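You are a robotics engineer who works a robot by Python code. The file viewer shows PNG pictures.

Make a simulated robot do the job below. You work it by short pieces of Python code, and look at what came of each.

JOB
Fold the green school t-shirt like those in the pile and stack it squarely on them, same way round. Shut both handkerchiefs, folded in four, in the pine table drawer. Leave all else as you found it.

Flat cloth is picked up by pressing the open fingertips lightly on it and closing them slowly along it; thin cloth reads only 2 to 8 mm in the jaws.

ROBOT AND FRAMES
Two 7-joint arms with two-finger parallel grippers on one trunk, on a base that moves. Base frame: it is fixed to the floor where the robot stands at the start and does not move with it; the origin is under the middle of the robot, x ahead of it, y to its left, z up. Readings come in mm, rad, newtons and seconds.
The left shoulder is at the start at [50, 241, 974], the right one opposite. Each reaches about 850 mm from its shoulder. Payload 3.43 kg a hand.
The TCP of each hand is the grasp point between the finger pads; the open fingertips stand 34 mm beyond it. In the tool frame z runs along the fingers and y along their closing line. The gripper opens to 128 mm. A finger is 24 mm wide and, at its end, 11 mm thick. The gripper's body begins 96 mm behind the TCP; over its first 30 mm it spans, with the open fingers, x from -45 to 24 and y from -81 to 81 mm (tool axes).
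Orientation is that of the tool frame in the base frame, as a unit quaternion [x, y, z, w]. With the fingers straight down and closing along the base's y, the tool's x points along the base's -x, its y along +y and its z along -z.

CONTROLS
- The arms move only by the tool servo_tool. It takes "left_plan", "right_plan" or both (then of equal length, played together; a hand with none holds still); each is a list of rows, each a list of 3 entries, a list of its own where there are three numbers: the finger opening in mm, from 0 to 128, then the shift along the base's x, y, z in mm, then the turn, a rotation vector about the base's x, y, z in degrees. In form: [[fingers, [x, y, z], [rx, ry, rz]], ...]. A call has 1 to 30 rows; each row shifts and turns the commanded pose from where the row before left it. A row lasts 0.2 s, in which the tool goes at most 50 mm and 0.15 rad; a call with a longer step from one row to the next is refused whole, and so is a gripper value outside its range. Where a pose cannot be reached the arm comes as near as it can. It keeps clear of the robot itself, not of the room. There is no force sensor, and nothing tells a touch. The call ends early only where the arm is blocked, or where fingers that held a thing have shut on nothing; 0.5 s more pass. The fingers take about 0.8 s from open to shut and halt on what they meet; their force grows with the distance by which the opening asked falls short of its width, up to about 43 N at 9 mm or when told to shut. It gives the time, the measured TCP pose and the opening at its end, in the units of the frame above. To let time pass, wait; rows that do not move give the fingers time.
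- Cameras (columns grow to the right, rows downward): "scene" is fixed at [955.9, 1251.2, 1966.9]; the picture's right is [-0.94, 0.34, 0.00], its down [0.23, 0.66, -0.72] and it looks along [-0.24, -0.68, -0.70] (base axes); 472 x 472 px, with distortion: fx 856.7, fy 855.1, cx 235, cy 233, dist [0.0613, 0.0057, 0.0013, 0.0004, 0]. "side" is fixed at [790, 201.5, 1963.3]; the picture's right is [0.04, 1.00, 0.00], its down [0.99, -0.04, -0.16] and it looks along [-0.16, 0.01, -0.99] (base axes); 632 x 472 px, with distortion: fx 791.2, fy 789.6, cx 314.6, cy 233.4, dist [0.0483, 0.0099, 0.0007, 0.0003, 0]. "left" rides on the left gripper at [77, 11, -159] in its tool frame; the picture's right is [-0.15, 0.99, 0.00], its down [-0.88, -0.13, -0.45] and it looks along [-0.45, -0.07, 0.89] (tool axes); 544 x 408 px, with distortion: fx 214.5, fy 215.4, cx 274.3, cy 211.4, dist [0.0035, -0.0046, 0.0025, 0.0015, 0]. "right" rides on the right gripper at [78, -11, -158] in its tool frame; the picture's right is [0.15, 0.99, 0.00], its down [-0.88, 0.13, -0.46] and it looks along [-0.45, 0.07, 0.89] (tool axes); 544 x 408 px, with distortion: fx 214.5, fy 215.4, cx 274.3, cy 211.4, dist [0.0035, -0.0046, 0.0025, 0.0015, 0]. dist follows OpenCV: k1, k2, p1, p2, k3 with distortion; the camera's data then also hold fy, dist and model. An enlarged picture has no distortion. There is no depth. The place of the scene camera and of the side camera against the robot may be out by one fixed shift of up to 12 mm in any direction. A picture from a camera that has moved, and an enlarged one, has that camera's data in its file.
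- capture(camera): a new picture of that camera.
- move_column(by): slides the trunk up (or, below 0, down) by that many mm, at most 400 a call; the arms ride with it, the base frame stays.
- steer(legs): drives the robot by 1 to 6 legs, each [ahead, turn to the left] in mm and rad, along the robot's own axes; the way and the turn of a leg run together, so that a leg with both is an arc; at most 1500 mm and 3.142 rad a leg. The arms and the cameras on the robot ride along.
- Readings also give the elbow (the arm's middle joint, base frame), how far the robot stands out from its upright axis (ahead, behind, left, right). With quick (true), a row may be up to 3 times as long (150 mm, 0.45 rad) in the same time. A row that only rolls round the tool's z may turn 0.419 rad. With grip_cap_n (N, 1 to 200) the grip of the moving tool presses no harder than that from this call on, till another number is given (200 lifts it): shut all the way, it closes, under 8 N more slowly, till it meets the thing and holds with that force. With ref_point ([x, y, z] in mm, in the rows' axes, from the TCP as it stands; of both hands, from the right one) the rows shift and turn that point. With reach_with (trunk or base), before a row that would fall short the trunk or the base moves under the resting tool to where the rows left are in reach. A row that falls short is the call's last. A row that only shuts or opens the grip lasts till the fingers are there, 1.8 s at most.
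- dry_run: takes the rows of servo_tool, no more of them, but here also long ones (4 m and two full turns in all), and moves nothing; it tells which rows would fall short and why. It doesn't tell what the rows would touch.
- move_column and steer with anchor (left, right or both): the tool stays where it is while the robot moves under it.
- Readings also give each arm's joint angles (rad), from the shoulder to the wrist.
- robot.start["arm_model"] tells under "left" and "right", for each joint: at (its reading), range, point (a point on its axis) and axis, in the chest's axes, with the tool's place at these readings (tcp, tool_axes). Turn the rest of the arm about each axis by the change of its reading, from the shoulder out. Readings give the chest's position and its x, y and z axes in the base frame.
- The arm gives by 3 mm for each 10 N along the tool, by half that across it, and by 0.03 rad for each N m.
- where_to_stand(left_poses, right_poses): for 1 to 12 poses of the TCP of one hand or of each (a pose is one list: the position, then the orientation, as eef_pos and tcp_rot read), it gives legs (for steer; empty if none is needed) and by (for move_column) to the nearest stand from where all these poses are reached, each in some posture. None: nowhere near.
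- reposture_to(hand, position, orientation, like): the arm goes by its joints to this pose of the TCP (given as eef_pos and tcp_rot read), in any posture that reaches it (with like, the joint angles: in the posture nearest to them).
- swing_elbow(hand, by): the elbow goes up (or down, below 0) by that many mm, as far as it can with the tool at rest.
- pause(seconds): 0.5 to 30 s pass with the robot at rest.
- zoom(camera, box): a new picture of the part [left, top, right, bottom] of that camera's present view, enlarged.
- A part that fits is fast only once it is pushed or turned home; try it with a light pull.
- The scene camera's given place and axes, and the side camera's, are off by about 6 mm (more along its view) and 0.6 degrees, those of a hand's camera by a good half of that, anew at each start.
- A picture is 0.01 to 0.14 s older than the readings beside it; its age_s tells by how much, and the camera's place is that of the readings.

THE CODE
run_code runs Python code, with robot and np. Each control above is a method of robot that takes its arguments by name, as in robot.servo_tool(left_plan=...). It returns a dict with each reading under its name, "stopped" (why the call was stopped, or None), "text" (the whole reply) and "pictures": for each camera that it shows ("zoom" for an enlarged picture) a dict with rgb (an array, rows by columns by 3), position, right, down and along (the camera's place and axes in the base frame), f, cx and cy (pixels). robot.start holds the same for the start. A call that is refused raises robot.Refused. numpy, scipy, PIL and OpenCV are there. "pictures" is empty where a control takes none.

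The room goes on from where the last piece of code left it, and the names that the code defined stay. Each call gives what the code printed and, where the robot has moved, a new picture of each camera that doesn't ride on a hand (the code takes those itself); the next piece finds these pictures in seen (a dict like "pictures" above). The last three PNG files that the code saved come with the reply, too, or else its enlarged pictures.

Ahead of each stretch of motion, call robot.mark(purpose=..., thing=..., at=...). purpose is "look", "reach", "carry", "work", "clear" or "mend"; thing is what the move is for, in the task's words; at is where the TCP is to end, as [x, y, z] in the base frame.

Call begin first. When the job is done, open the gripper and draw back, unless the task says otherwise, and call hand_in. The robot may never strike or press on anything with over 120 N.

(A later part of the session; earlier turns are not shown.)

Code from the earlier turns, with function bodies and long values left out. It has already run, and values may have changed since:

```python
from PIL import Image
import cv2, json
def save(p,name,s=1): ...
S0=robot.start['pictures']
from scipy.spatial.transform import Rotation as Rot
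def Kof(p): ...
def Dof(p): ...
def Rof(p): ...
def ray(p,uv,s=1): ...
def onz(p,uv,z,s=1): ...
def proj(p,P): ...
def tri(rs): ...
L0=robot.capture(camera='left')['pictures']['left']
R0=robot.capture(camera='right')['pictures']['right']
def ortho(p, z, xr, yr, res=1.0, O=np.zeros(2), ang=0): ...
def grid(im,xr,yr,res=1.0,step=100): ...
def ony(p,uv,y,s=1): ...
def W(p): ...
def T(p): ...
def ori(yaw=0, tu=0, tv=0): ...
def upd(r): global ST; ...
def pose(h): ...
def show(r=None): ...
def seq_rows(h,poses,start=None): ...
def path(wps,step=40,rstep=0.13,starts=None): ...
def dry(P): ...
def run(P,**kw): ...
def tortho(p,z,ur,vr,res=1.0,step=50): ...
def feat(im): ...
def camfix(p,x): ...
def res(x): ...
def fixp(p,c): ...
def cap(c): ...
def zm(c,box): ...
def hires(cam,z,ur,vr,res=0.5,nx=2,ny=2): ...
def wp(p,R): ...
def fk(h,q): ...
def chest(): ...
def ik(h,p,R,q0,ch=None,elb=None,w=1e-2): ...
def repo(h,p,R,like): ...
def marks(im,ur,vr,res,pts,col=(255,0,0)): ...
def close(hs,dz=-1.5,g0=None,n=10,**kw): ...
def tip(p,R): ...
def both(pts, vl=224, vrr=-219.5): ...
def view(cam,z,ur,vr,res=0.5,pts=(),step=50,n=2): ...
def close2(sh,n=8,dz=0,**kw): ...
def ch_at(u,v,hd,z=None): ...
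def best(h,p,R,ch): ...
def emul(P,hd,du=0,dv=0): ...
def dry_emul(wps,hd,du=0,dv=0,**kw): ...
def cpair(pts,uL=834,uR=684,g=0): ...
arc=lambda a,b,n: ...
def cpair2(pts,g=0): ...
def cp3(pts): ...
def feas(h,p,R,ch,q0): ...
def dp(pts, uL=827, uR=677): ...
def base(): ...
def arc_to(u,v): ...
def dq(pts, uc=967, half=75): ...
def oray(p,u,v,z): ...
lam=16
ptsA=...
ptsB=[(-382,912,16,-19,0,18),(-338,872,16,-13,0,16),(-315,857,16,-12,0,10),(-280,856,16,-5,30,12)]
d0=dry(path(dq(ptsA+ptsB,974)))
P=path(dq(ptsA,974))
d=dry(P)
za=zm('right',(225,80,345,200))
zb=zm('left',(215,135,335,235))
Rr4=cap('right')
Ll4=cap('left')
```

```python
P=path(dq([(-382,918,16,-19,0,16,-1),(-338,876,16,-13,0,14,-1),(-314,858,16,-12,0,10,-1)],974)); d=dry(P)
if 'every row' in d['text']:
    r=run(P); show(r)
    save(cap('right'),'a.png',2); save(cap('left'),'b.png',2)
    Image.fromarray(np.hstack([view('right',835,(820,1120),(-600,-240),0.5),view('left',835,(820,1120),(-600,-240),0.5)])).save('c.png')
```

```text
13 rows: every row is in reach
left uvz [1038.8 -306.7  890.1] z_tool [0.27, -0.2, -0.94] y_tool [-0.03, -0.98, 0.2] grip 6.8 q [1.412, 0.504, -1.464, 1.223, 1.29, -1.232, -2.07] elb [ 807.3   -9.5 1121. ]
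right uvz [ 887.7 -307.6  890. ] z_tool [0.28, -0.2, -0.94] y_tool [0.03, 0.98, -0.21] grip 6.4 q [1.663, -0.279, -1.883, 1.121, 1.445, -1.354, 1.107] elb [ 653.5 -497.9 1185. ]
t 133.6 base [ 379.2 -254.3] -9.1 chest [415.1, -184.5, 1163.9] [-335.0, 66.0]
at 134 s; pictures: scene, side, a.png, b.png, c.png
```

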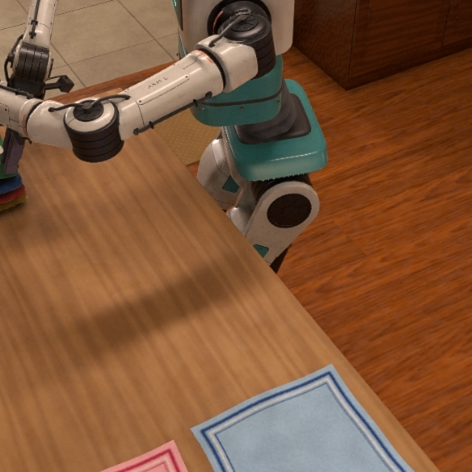

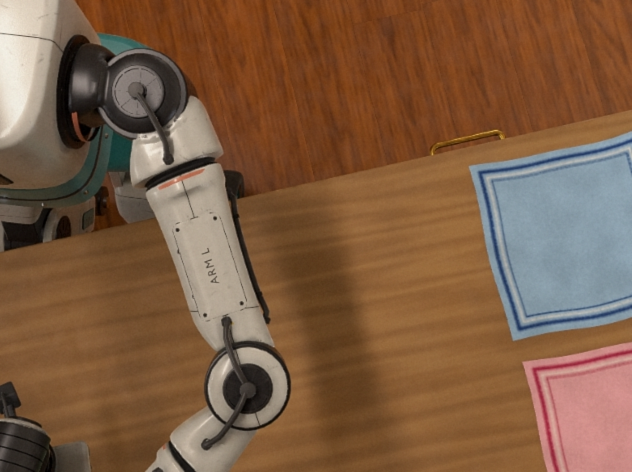

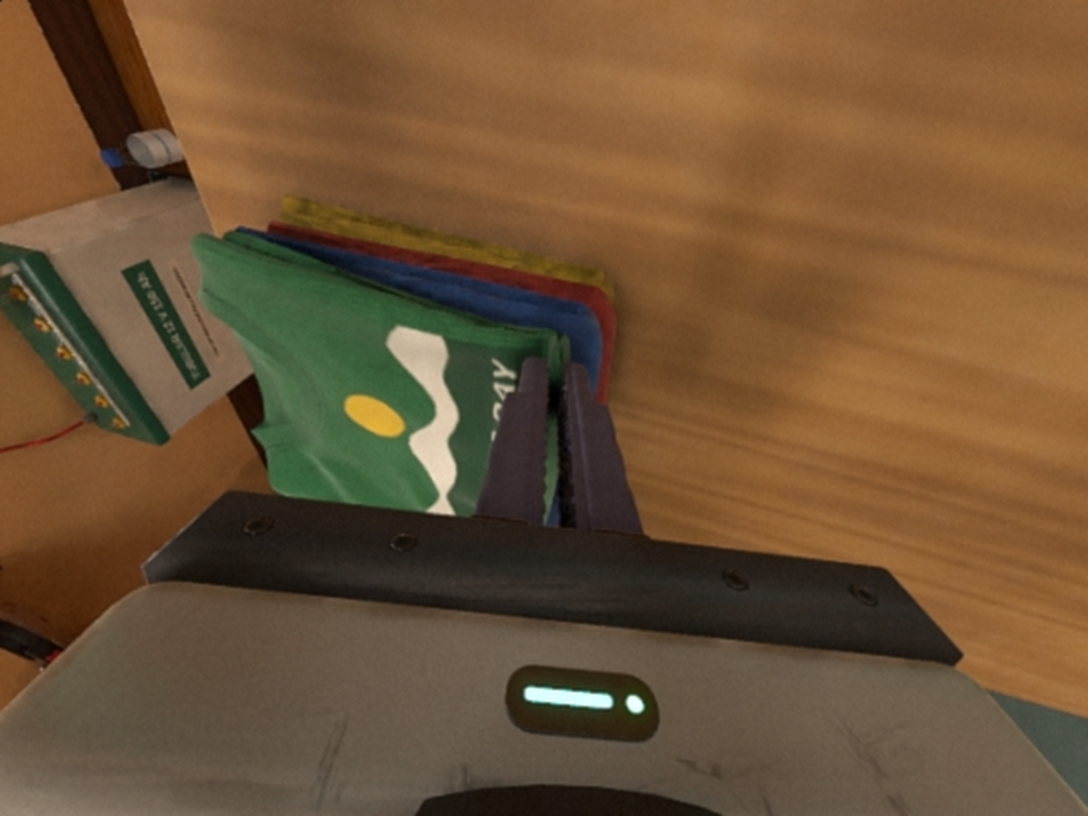

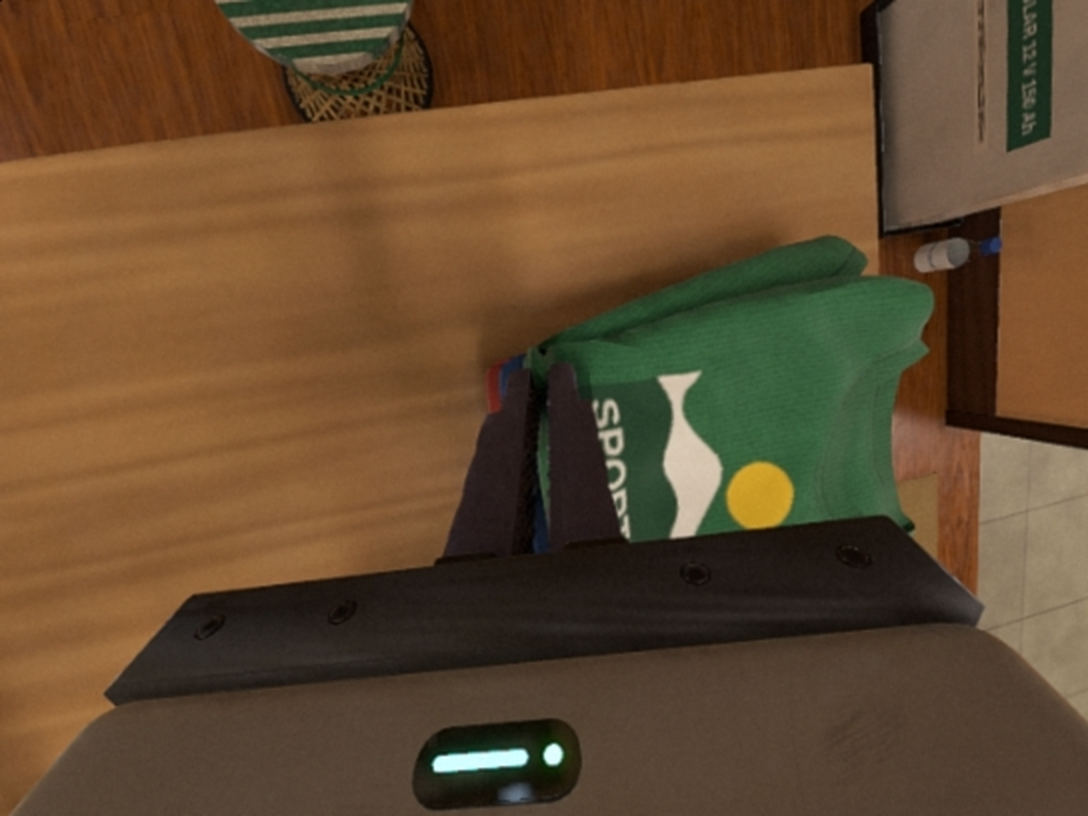

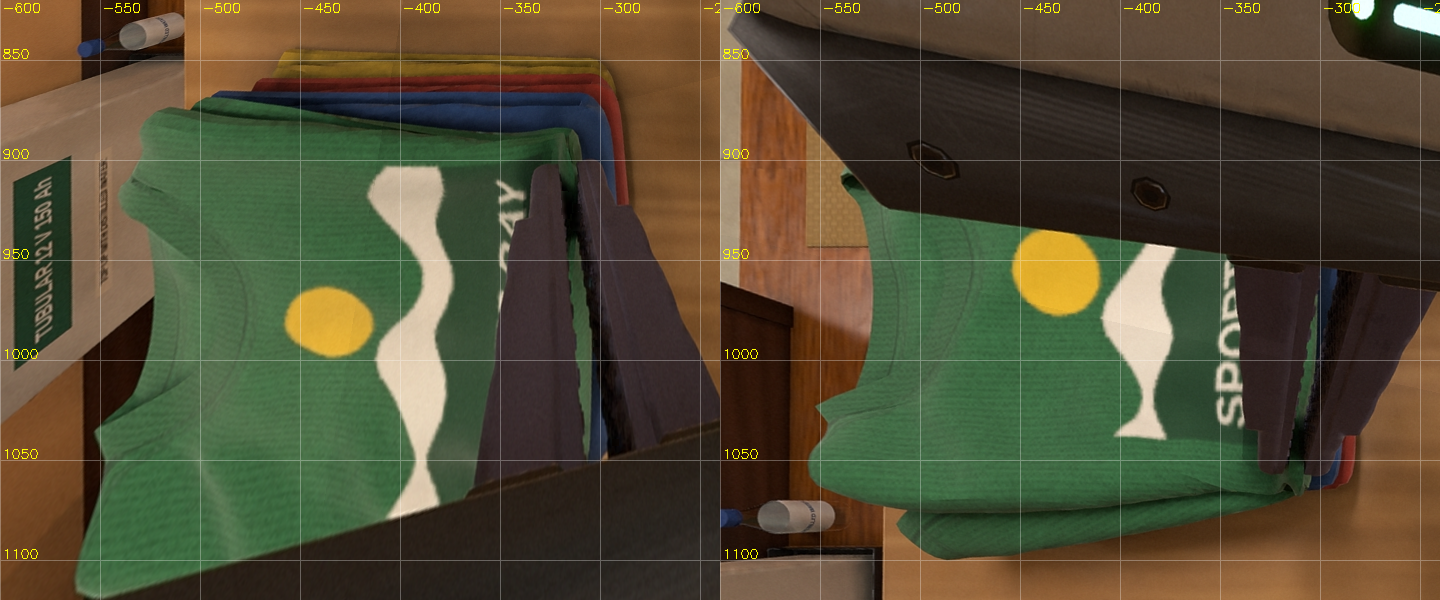

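```python
Rr4=cap('right');Ll4=cap('left')
for nm,a,b in [('sun',(981,-436),(956,-432)),('collar far tip',(1036,-553),(1023,-552)),('collar near tip',(920,-541),(908,-540)),('far shoulder',(1112,-561),(1058,-555)),('wave peak',(1000,-412),(978,-409))]:
    X,e=tri([oray(Rr4,*a,835),oray(Ll4,*b,835)]); print(nm,T(X),np.array(e))
save(zm('right',(80,85,320,265)),'a.png',2); save(zm('left',(235,100,480,280)),'b.png',2); save(zm('scene',(0,120,90,215)),'c.png',2)
```

```text
sun [ 963.4 -422.9  850.2] [0.8 0.8]
collar far tip [1024.7 -542.   843.1] [0.3 0.3]
collar near tip [ 913.8 -530.7  842.9] [0.2 0.2]
far shoulder [1059.6 -519.5  863.9] [0.5 0.5]
wave peak [ 983.2 -402.4  848.3] [0.7 0.7]
at 134 s; pictures: a.png, b.png, c.png
```

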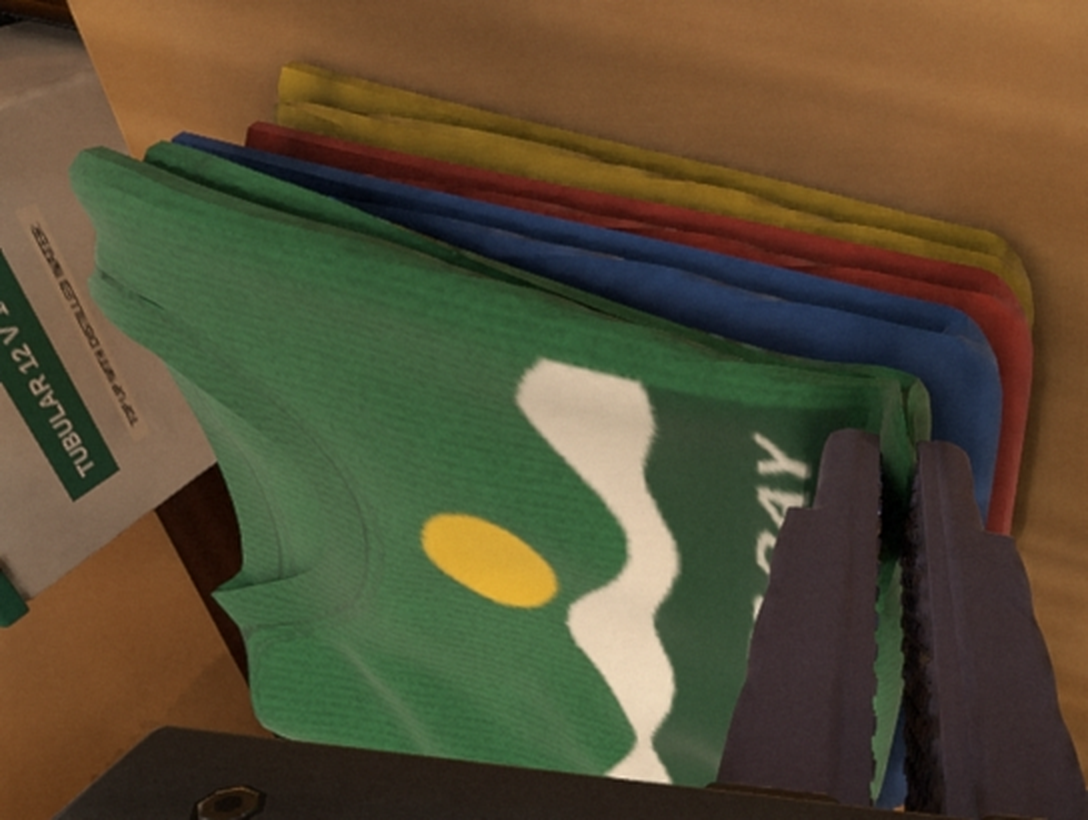

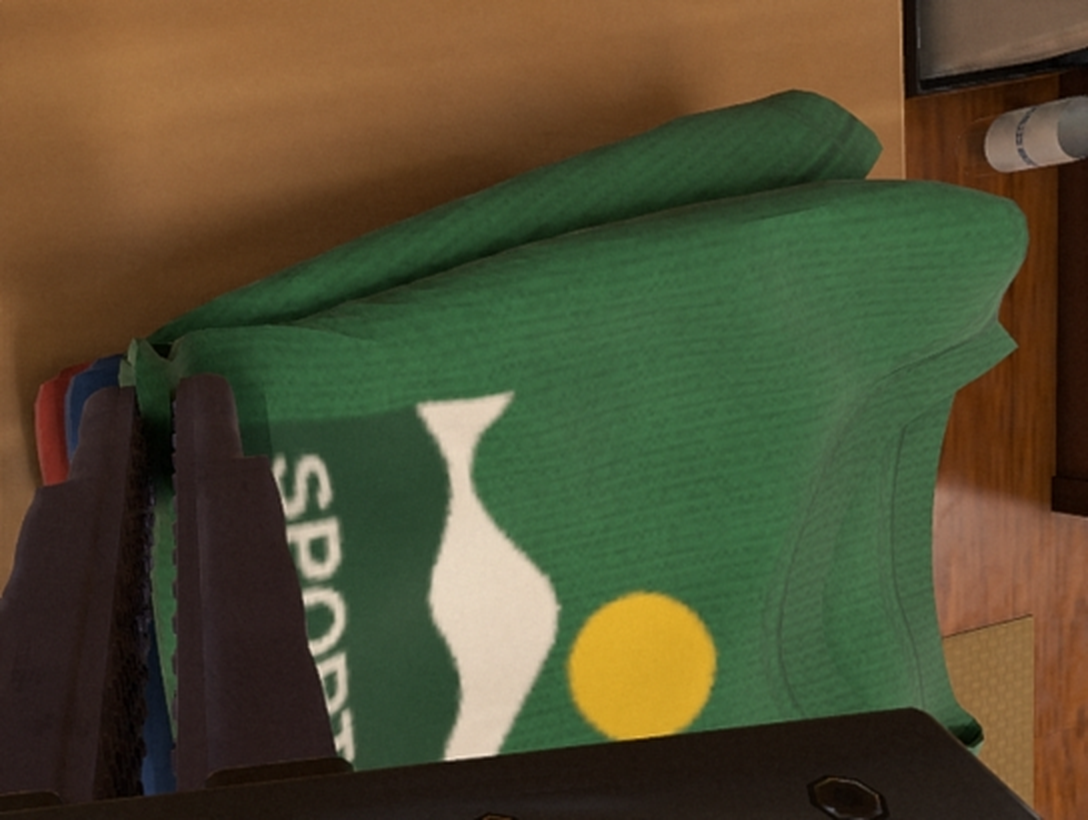

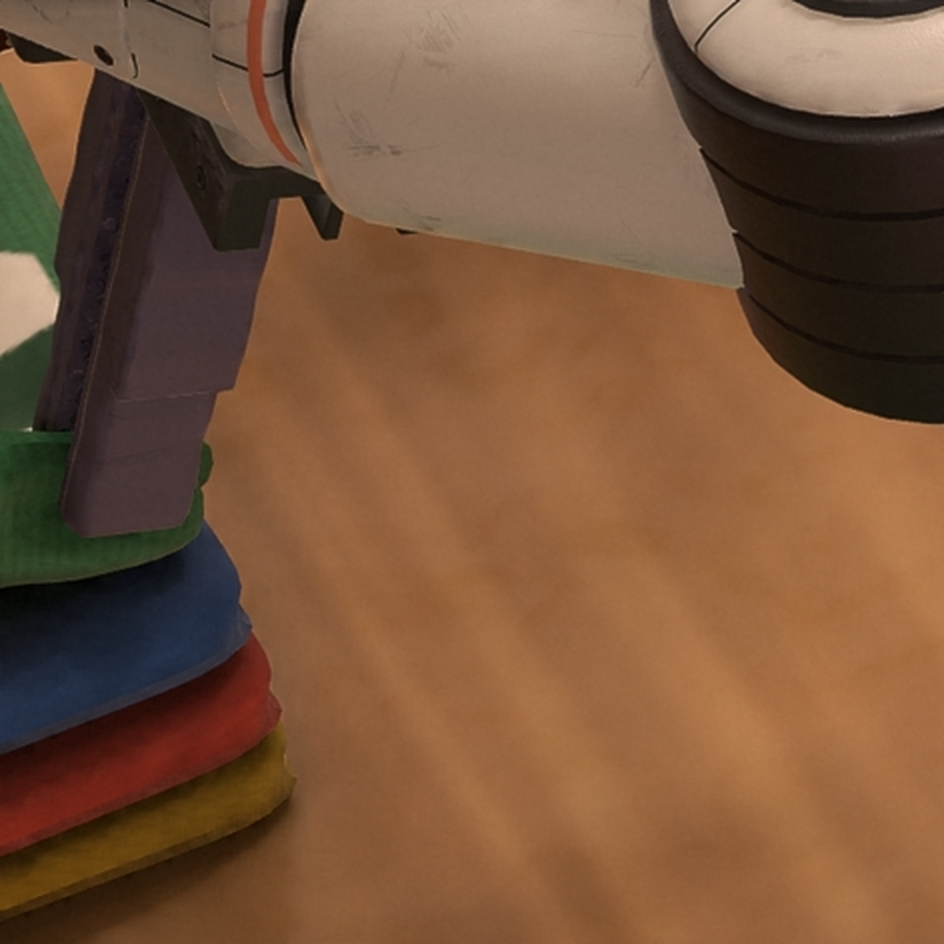

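```python
P=path(dq([(-308,859,16,-11,20,3,-1),(-298,858,16,-8,32,5,-1),(-272,856,16,-3,32,9,-1),(-285,920,16,-3,40,25,-1),(-330,990,16,-8,50,30,-15)],974)); d=dry(P)
robot.mark(purpose='clear',thing='folded green t-shirt',at=W((875,-325,1022)).tolist())
if 'every row' in d['text']:
    r=run(P); show(r)
    save(zm('right',(110,90,390,290)),'a.png',2); save(zm('left',(170,90,450,290)),'b.png',2); save(zm('scene',(0,120,90,215)),'c.png',2)
```

```text
14 rows: every row is in reach
left uvz [1024.3 -325.6 1022.7] z_tool [0.27, -0.13, -0.95] y_tool [-0.02, -0.99, 0.13] grip 50.2 q [1.641, 0.41, -1.407, 1.185, 1.372, -1.524, -2.049] elb [ 811.2  -38.7 1188. ]
right uvz [ 874.7 -324.8 1022.9] z_tool [0.27, -0.13, -0.95] y_tool [0.02, 0.99, -0.13] grip 49.6 q [1.885, -0.126, -1.689, 1.257, 1.609, -1.496, 1.04] elb [ 637.8 -539.7 1256. ]
t 137.1 base [ 379.2 -254.4] -9.1 chest [415.2, -184.4, 1163.8] [-335.0, 66.0]
at 137 s; pictures: scene, side, a.png, b.png, c.png
```

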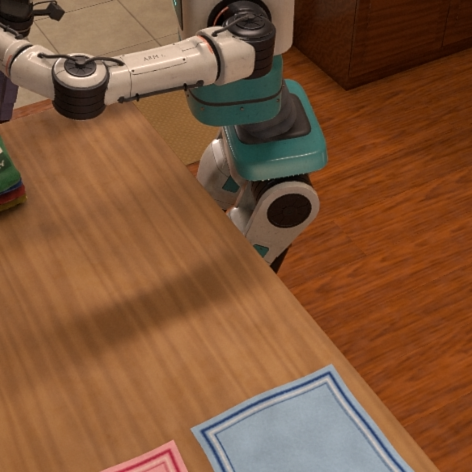

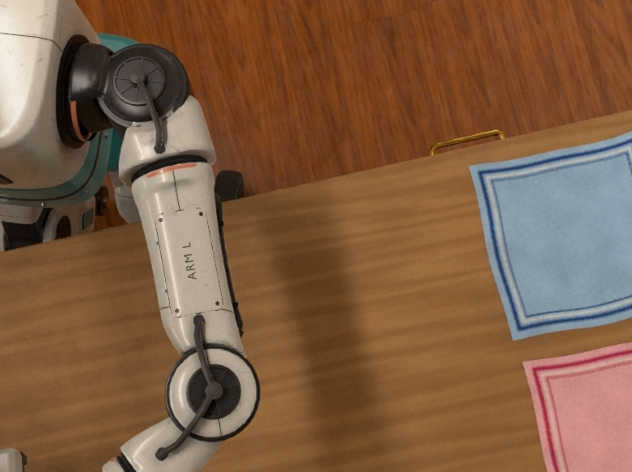

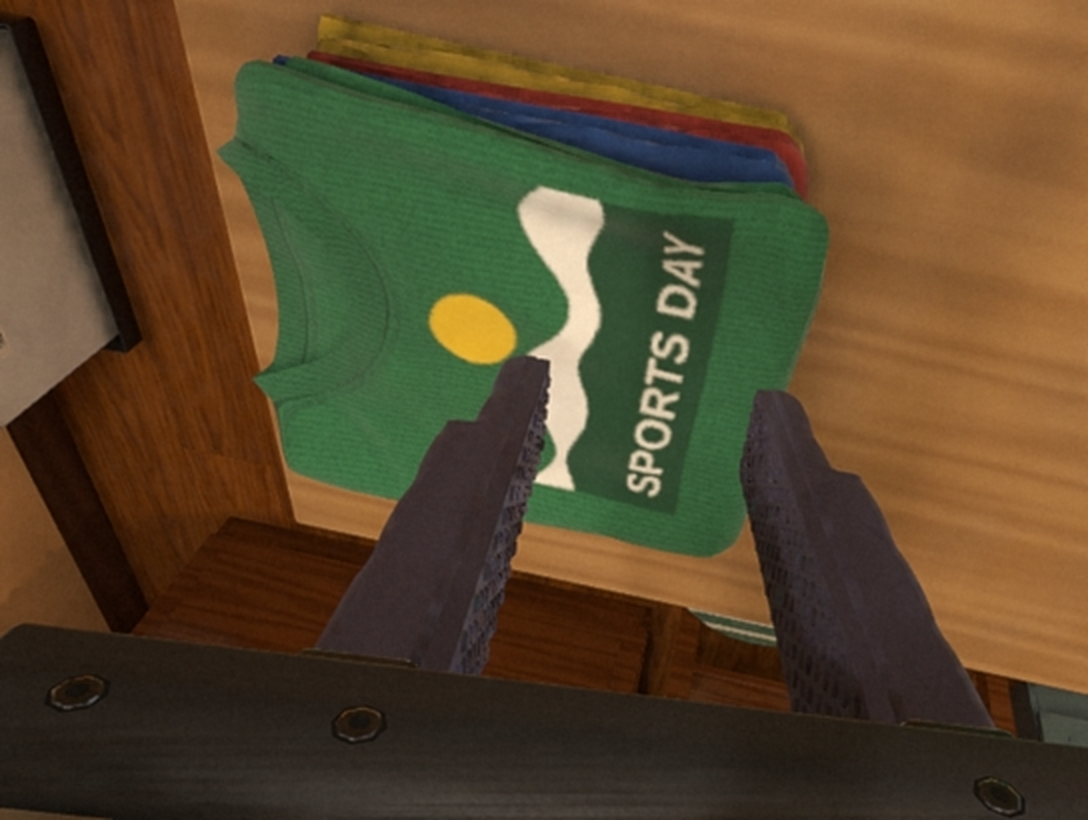

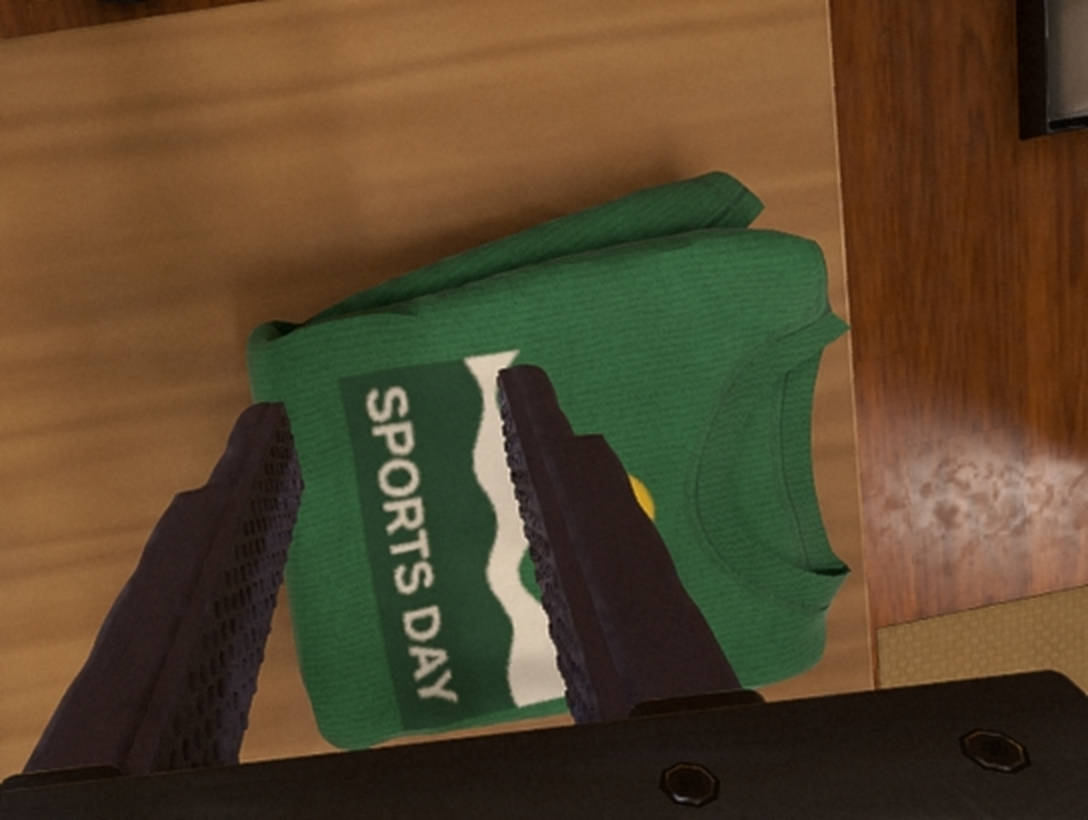

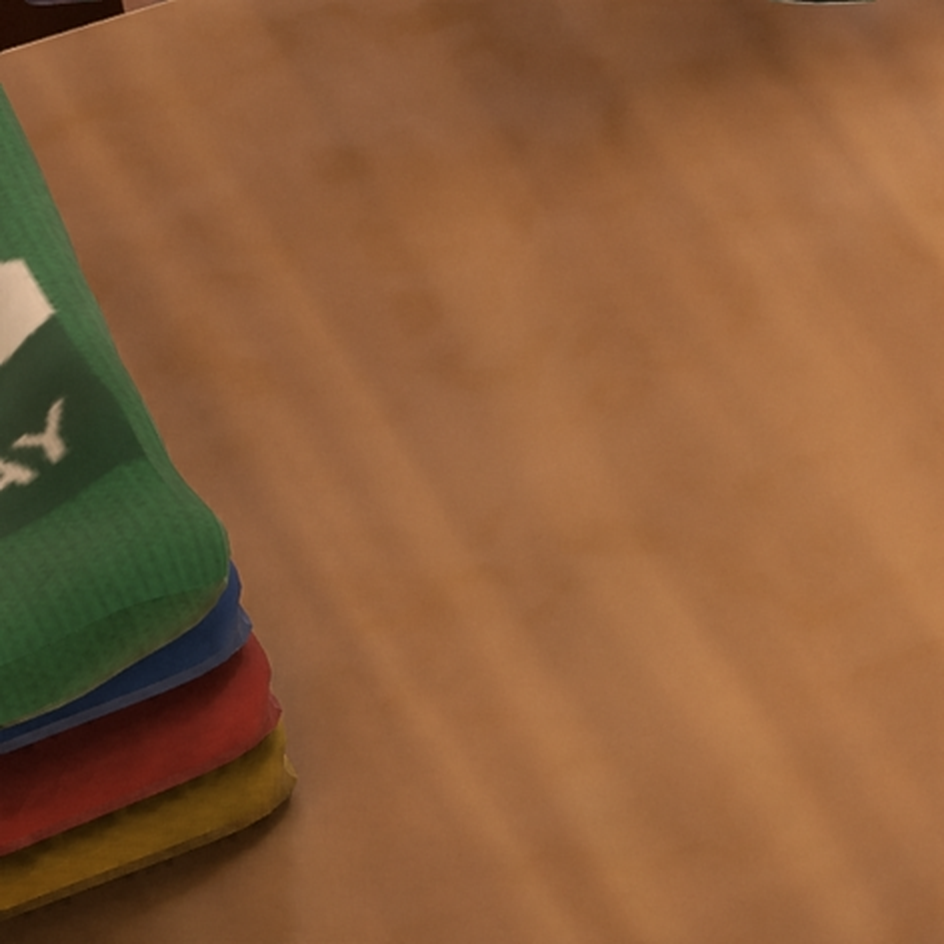

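```python
za=zm('right',(110,90,390,290)); zb=zm('left',(170,90,450,290))
for nm,a,b in [('collar near tip',(218,152),(850,570)),('collar far tip',(254,379),(850,326)),('print c near',(738,220),(402,730)),('print c far',(674,513),(339,378)),('wave far',(574,489),(464,357)),('far shoulder',(290,466),(820,245)),('fold near',(825,222),(335,748)),('fold far',(722,553),(252,332)),('neck',(388,312),(697,492))]:
    X,e=tri([ray(za,a,2),ray(zb,b,2)]); print(nm,T(X),np.array(e))
a=view('left',845,(820,1130),(-590,-240),0.4); b=view('right',845,(820,1130),(-590,-240),0.4)
pile=np.array([(880,-517),(880,-310),(895,-297),(1060,-297),(1068,-310),(1079,-500),(1070,-512),(1034,-533),(980,-522),(930,-537),(880,-517)])
for im in (a,b): cv2.polylines(im,[np.int32([((v+590)/0.4,(u-820)/0.4) for u,v in pile])],False,(255,0,0),1)
Image.fromarray(np.hstack([a,b])).save('a.png')
```

```text
collar near tip [ 912.8 -536.8  834.5] [0.1 0.1]
collar far tip [1026.8 -541.3  840.4] [0.2 0.2]
print c near [ 889.4 -315.5  856.6] [0.8 0.8]
print c far [1043.7 -316.5  855.7] [1. 1.]
wave far [1043.2 -368.2  854. ] [0.9 0.9]
far shoulder [1063.1 -518.2  860.2] [0. 0.]
fold near [ 885.5 -284.6  852.8] [0.1 0.1]
fold far [1067.4 -286.9  852.9] [2.1 2.1]
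neck [ 967.  -462.3  845.9] [0.2 0.2]
at 137 s; pictures: a.png
```

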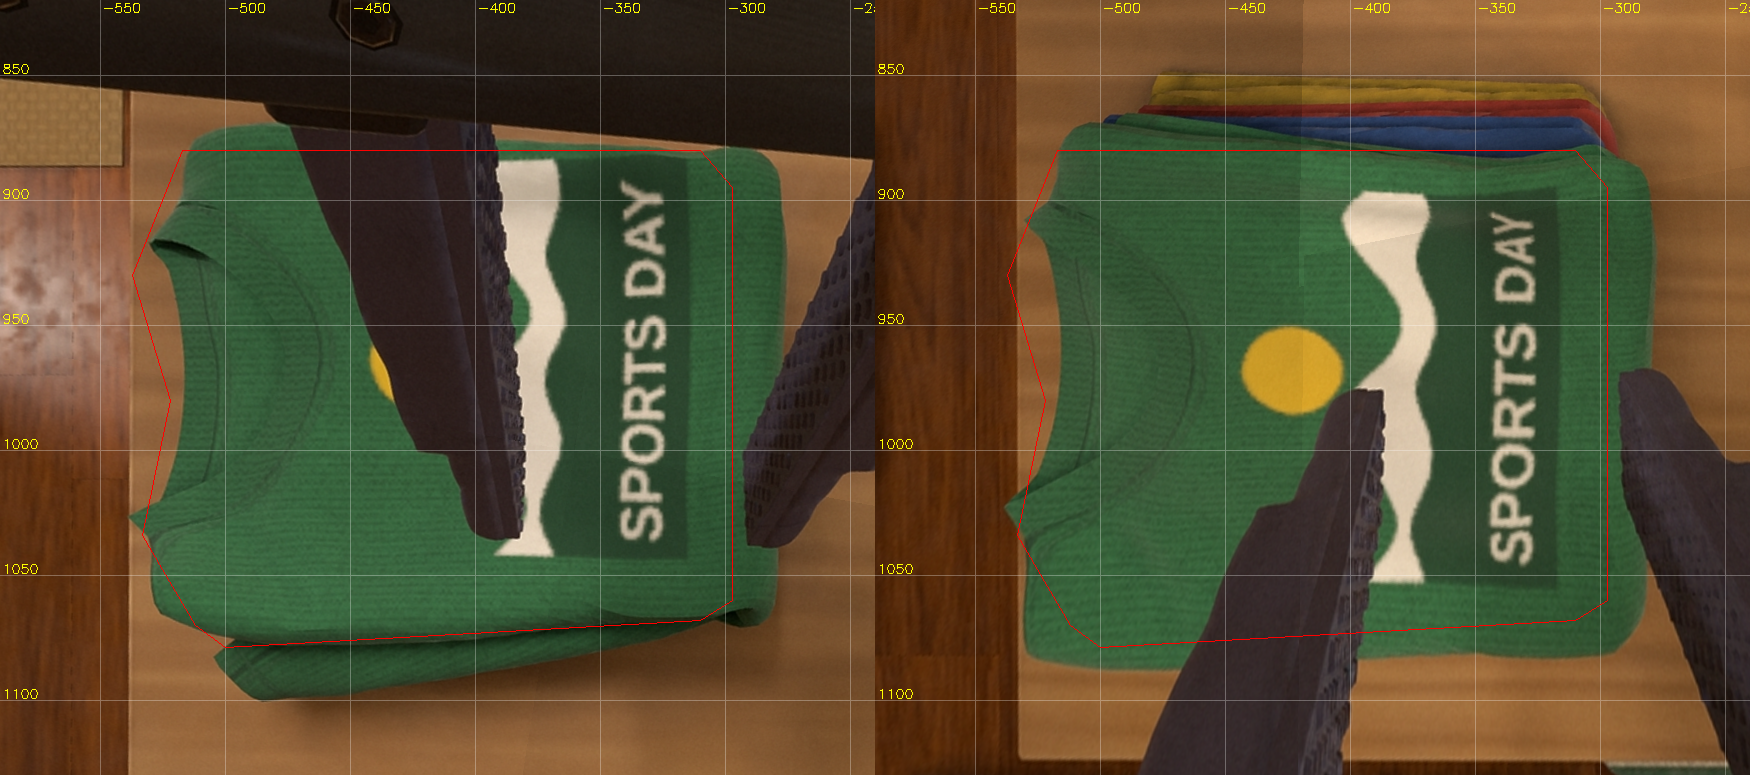

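```python
za=zm('side',(170,140,290,230)); save(za,'a.png',1.5)
zb=zm('side',(400,100,540,190)); save(zb,'b.png',1.5)
def rel(p):
    bu,bv,hd=base(); return Rot.from_euler('z',-hd,degrees=True).apply(np.array(p)-[bu,bv,0])
sd=cap('side')
for z in (100,200): print(z,[rel(T(onz(sd,uv,z))) for uv in [(243,178),(218,175),(244,195)]])
L0f=fixp(L0,'left');R0f=fixp(R0,'right')
print('leg foot',T(onz(L0f,(662,228),0,2)),T(onz(L0f,(668,242),0,2)),T(onz(R0f,(818,318),0,2)),T(onz(R0f,(830,312),0,2)))
print('drawer front corners',T(tri([ray(R0f,(775,426),2),ray(L0f,(455,352),2)])[0]), T(onz(L0f,(787,237),629,2)))
print('handle',T(tri([ray(L0f,(551,298),2),ray(R0f,(940,415),2),ray(fixp(S0['side'],'side'),(868,293),2)])[0]),T(tri([ray(L0f,(664,259),2),ray(R0f,(1049,412),2),ray(fixp(S0['side'],'side'),(999,264),2)])[0]))
Image.fromarray(view('side',773,(480,980),(280,680),0.5)).save('c.png')
```

```text
100 [array([-125.8,  217.3,  100. ]), array([-126.4,  156.5,  100. ]), array([-84.4, 225. , 100. ])]
200 [array([-102.8,  229.2,  200. ]), array([-103.4,  171.7,  200. ]), array([-63.6, 236.4, 200. ])]
leg foot [561.  596.9   0. ] [596.4 604.2   0. ] [575.5 599.6   0. ] [561.2 626.    0. ]
drawer front corners [539.2 194.6 630. ] [536.2 588.  629. ]
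handle [502.3 330.9 689.6] [502.7 445.  688.2]
at 137 s; pictures: a.png, b.png, c.png
```

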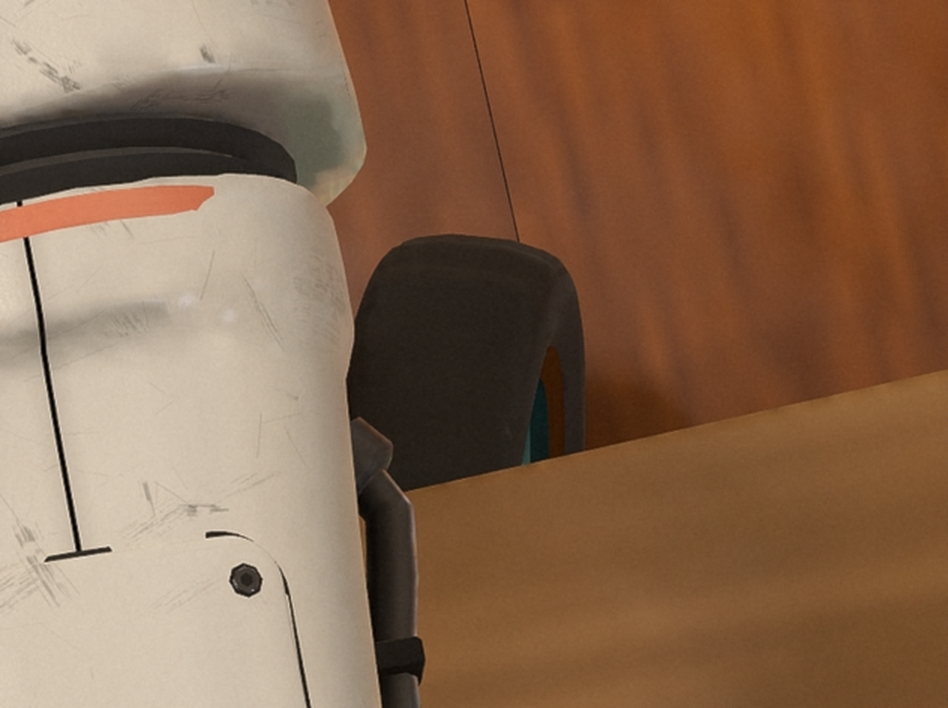

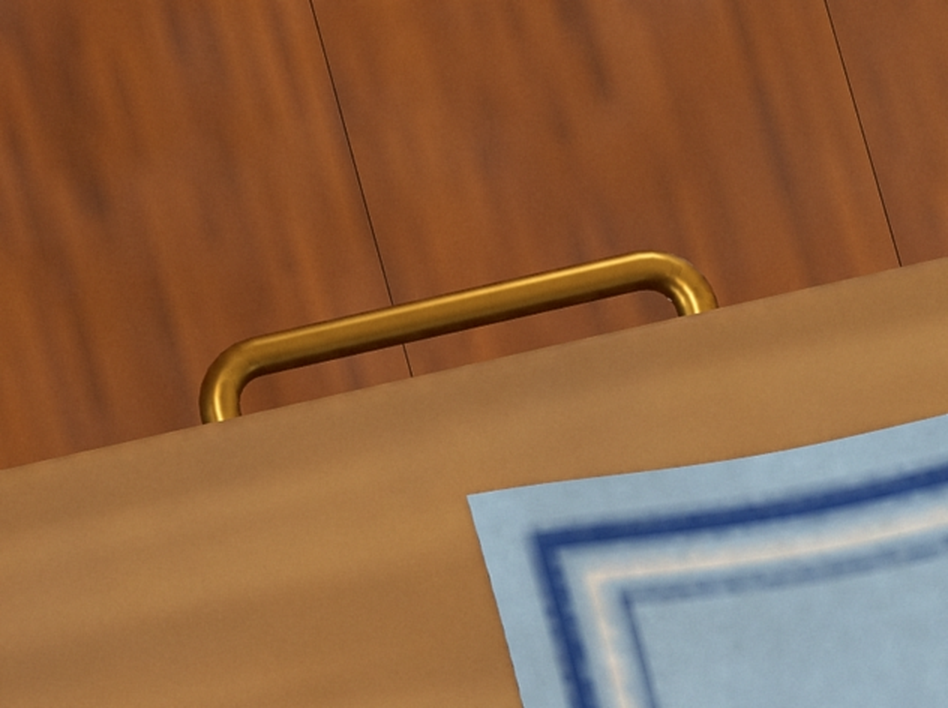

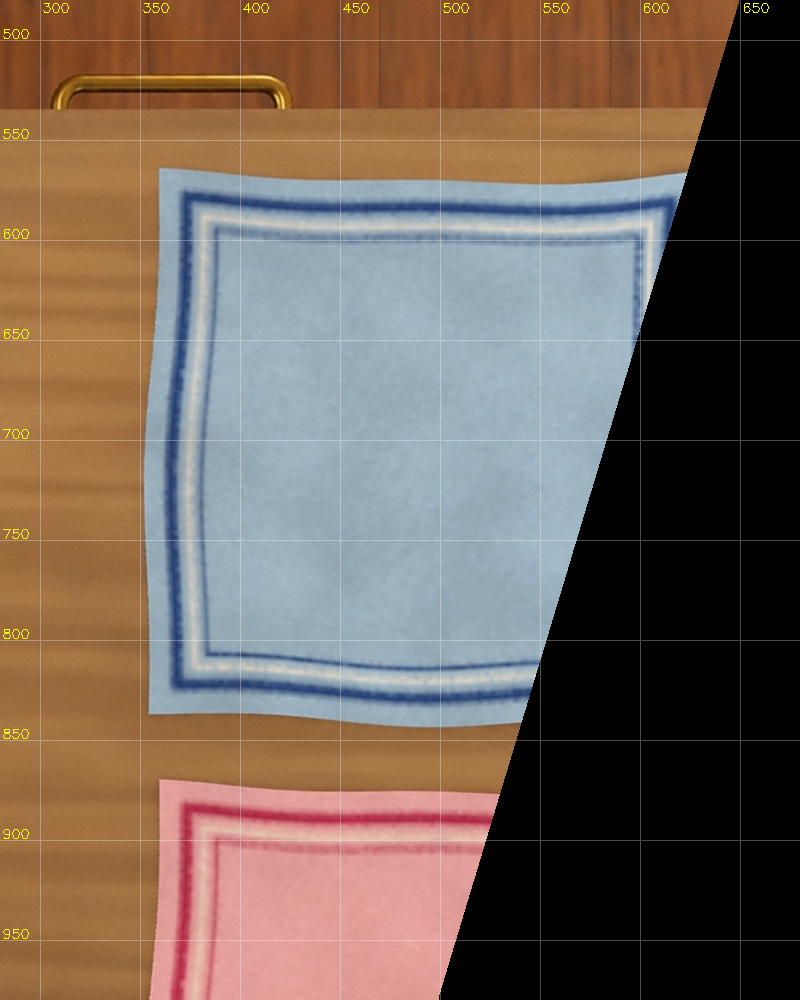

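```python
robot.mark(purpose='reach',thing='blue handkerchief',at=W((702,369,805)).tolist())
r=upd(robot.steer(legs=[[-318,float(np.radians(-61))],[-268,0],[0,float(np.radians(85.4))],[85,0]])); show(r); print(base())
save(cap('right'),'a.png',2); save(cap('left'),'b.png',2)
```

```text
left uvz [ 835.8  436.7 1021.9] z_tool [0.3, -0.01, -0.95] y_tool [0.39, -0.91, 0.13] grip 50.2 q [1.639, 0.41, -1.403, 1.185, 1.368, -1.525, -2.049] elb [ 523.5  610.2 1187. ]
right uvz [ 699.5  376.  1021.9] z_tool [0.31, -0.01, -0.95] y_tool [-0.39, 0.91, -0.14] grip 49.6 q [1.883, -0.126, -1.689, 1.257, 1.604, -1.496, 1.042] elb [ 571.1   83.2 1255. ]
t 146.2 base [215.  238.3] 15.5 chest [170.4, 268.6, 1163.8] [-335.0, 66.0]
(np.float64(214.97330741222697), np.float64(238.30253271891203), np.float64(5.169860468532228))
at 146 s; pictures: scene, side, a.png, b.png
```

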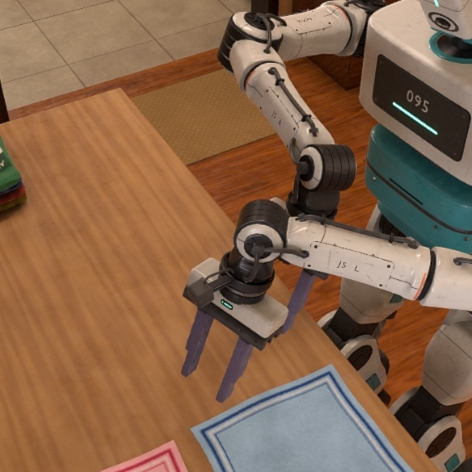

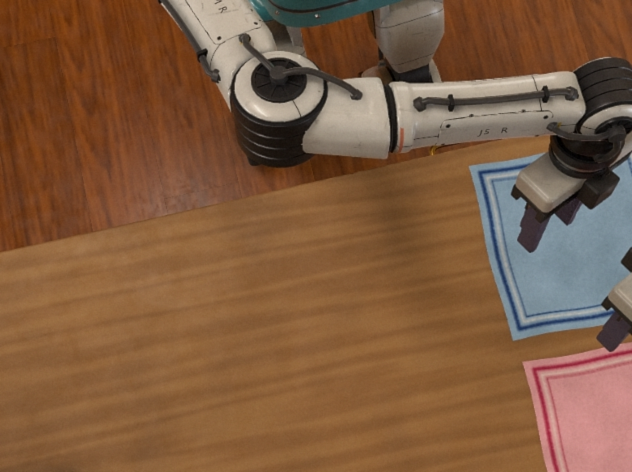

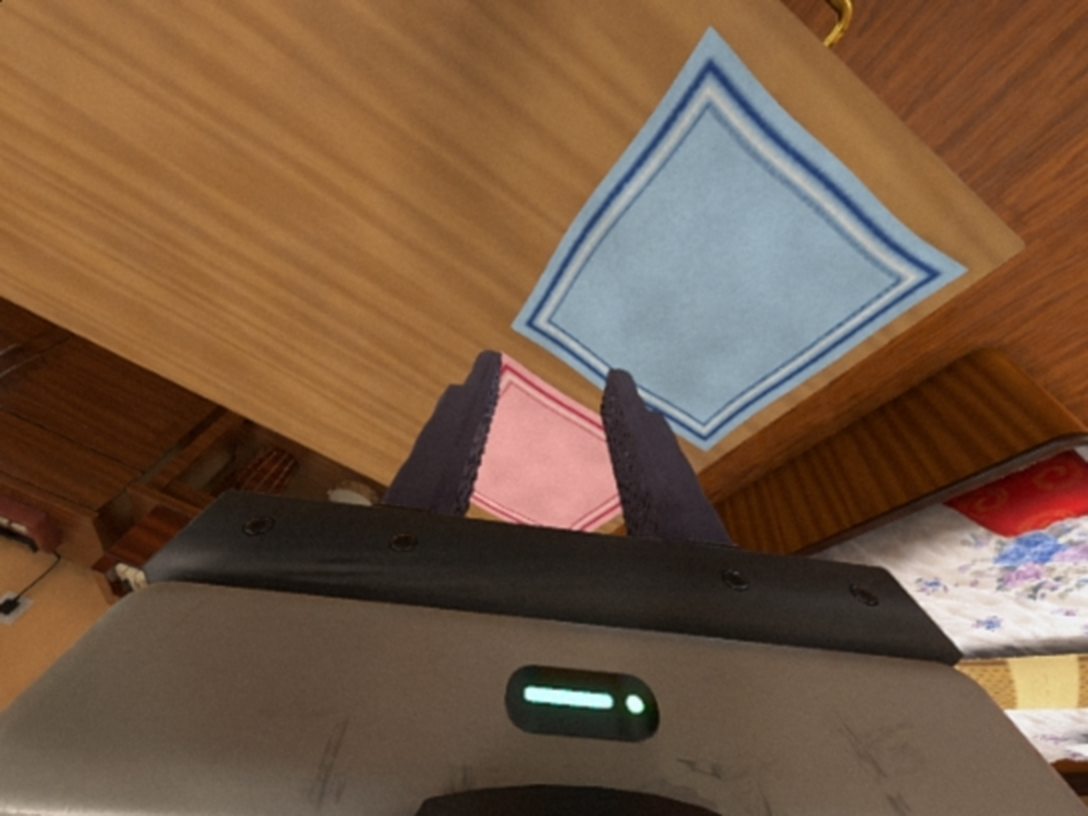

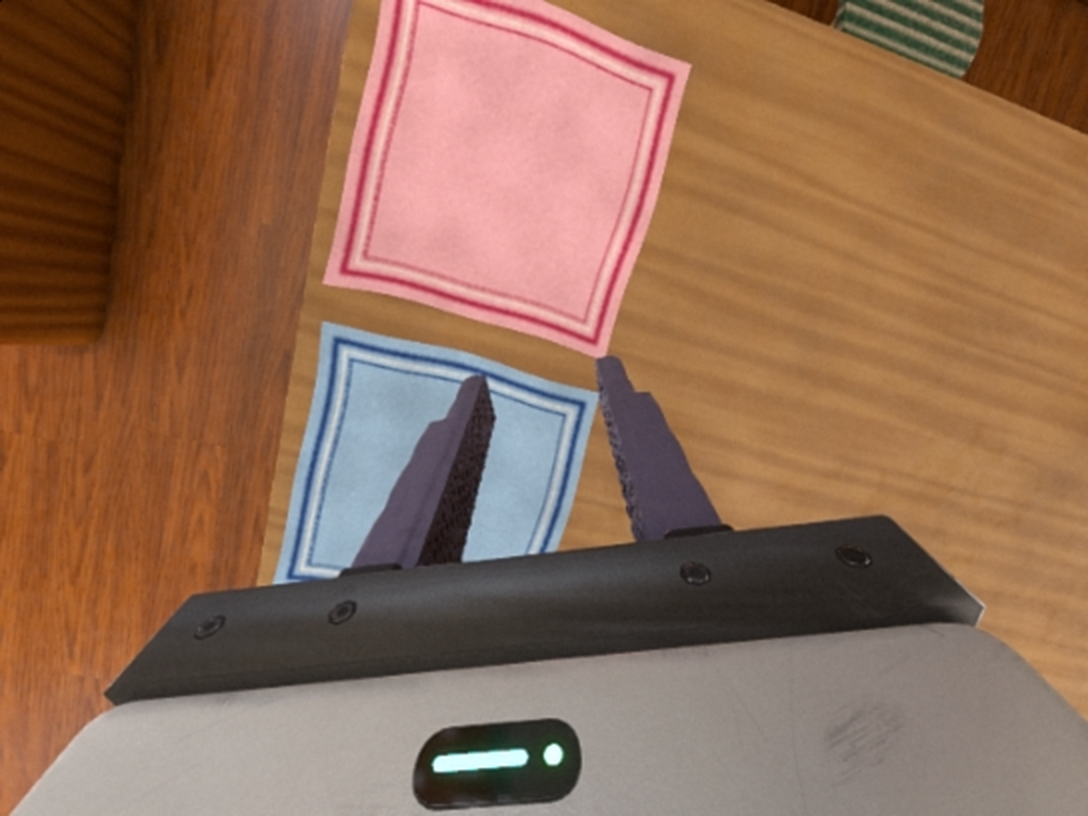

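```python
ur_=(490,1180);vr_=(310,680)
Image.fromarray(np.hstack([view('right',773,ur_,vr_,0.7,n=3),view('left',773,ur_,vr_,0.7,n=3),view('side',773,ur_,vr_,0.7)])).save('a.png')
```

```text
at 146 s; pictures: a.png
```

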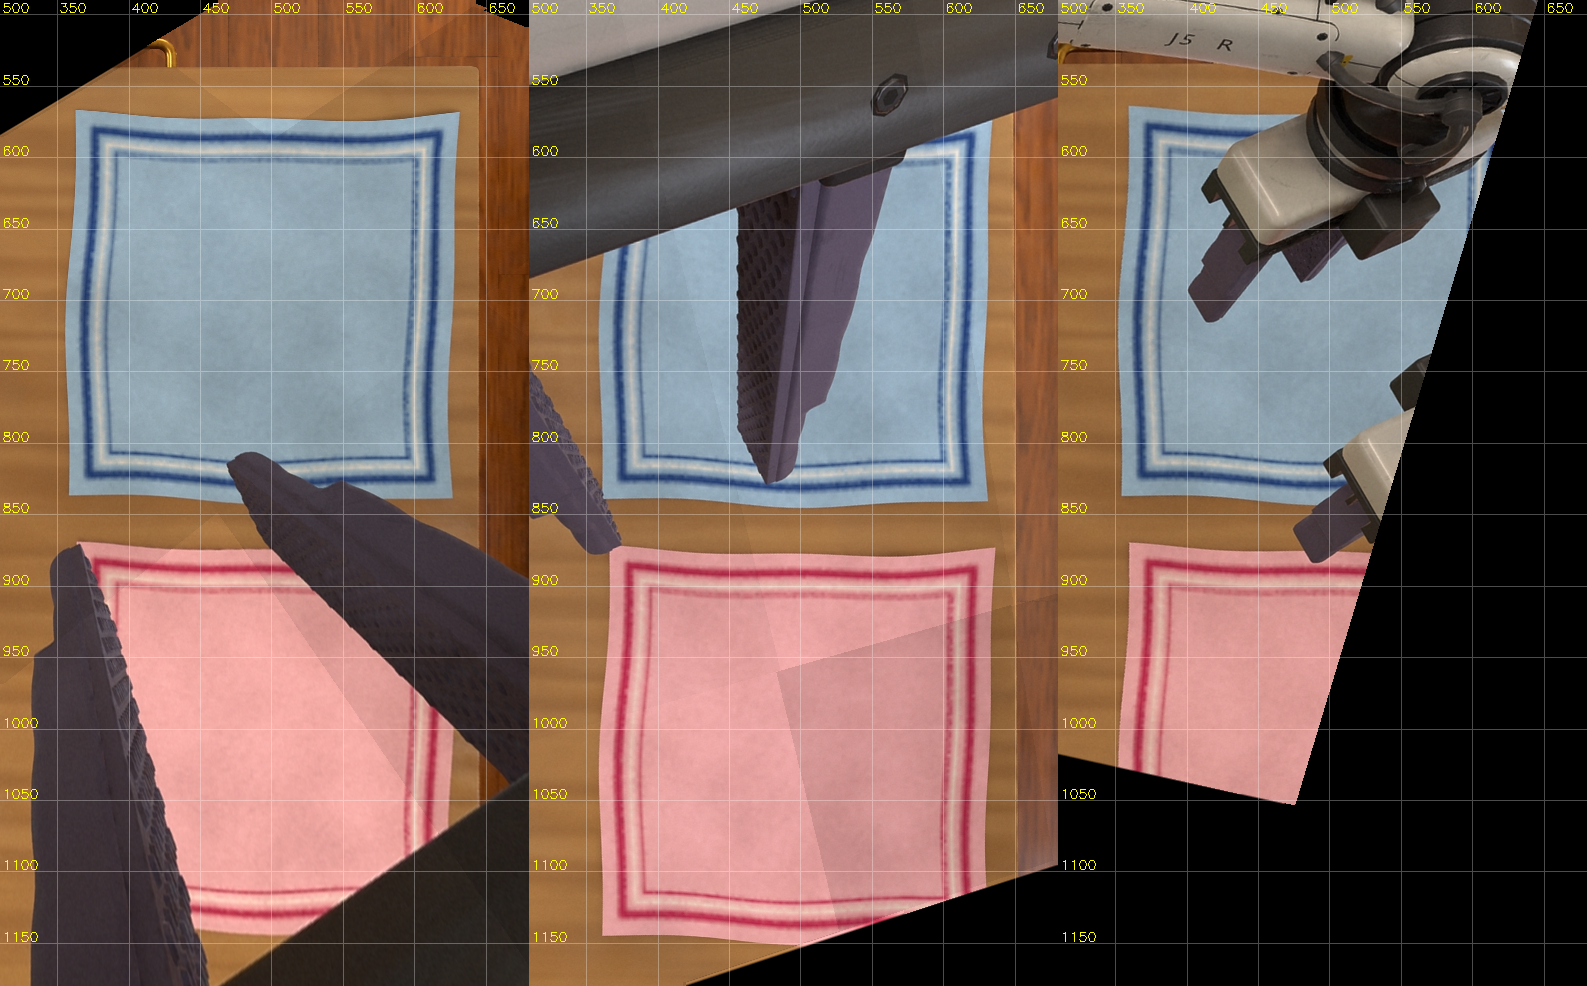

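```python
def lr(pts,vL,vR,duL=0,tvL=0,tvR=0):
    # (u,z,lean,grip,step[,dv])
    out={'left':[],'right':[]}
    for t in pts:
        u,z,l,g,s=t[:5]; dv=t[5] if len(t)>5 else 0
        a=ori(-90,l,tvL); b=ori(90,l,tvR)
        out['left'].append((tip((u+duL,vL+dv,z),a),a,g,s)); out['right'].append((tip((u,vR+dv,z),b),b,g,s))
    return out
P=path(lr([(702.5,815,0,40,35),(702.5,785,0,40,15),(702.5,770.5,0,40,5)],615,371,2)); d=dry(P)
robot.mark(purpose='reach',thing='blue handkerchief, mid line',at=W((702.5,371,805)).tolist())
if 'every row' in d['text']:
    r=run(P); show(r)
    a=zm('right',(205,130,335,230)); b=zm('left',(205,130,335,230)); save(a,'a.png',1.5); save(b,'b.png',1.5)
```

```text
15 rows: every row is in reach
left uvz [705.  614.9 805.3] z_tool [-0.0, 0.0, -1.0] y_tool [1.0, -0.0, -0.0] grip 40.2 q [1.241, 0.86, -1.454, 1.374, 1.386, -1.401, -1.147] elb [ 429.3  717.8 1096. ]
right uvz [702.9 370.9 805.6] z_tool [-0.0, -0.0, -1.0] y_tool [-1.0, 0.0, 0.0] grip 38.8 q [1.419, -0.22, -1.805, 0.845, 1.593, -1.328, -0.398] elb [ 572.2  111.5 1115. ]
t 149.5 base [215.5 238.3] 15.5 chest [170.3, 268.5, 1164.3] [-335.0, 66.0]
at 149 s; pictures: scene, side, a.png, b.png
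```

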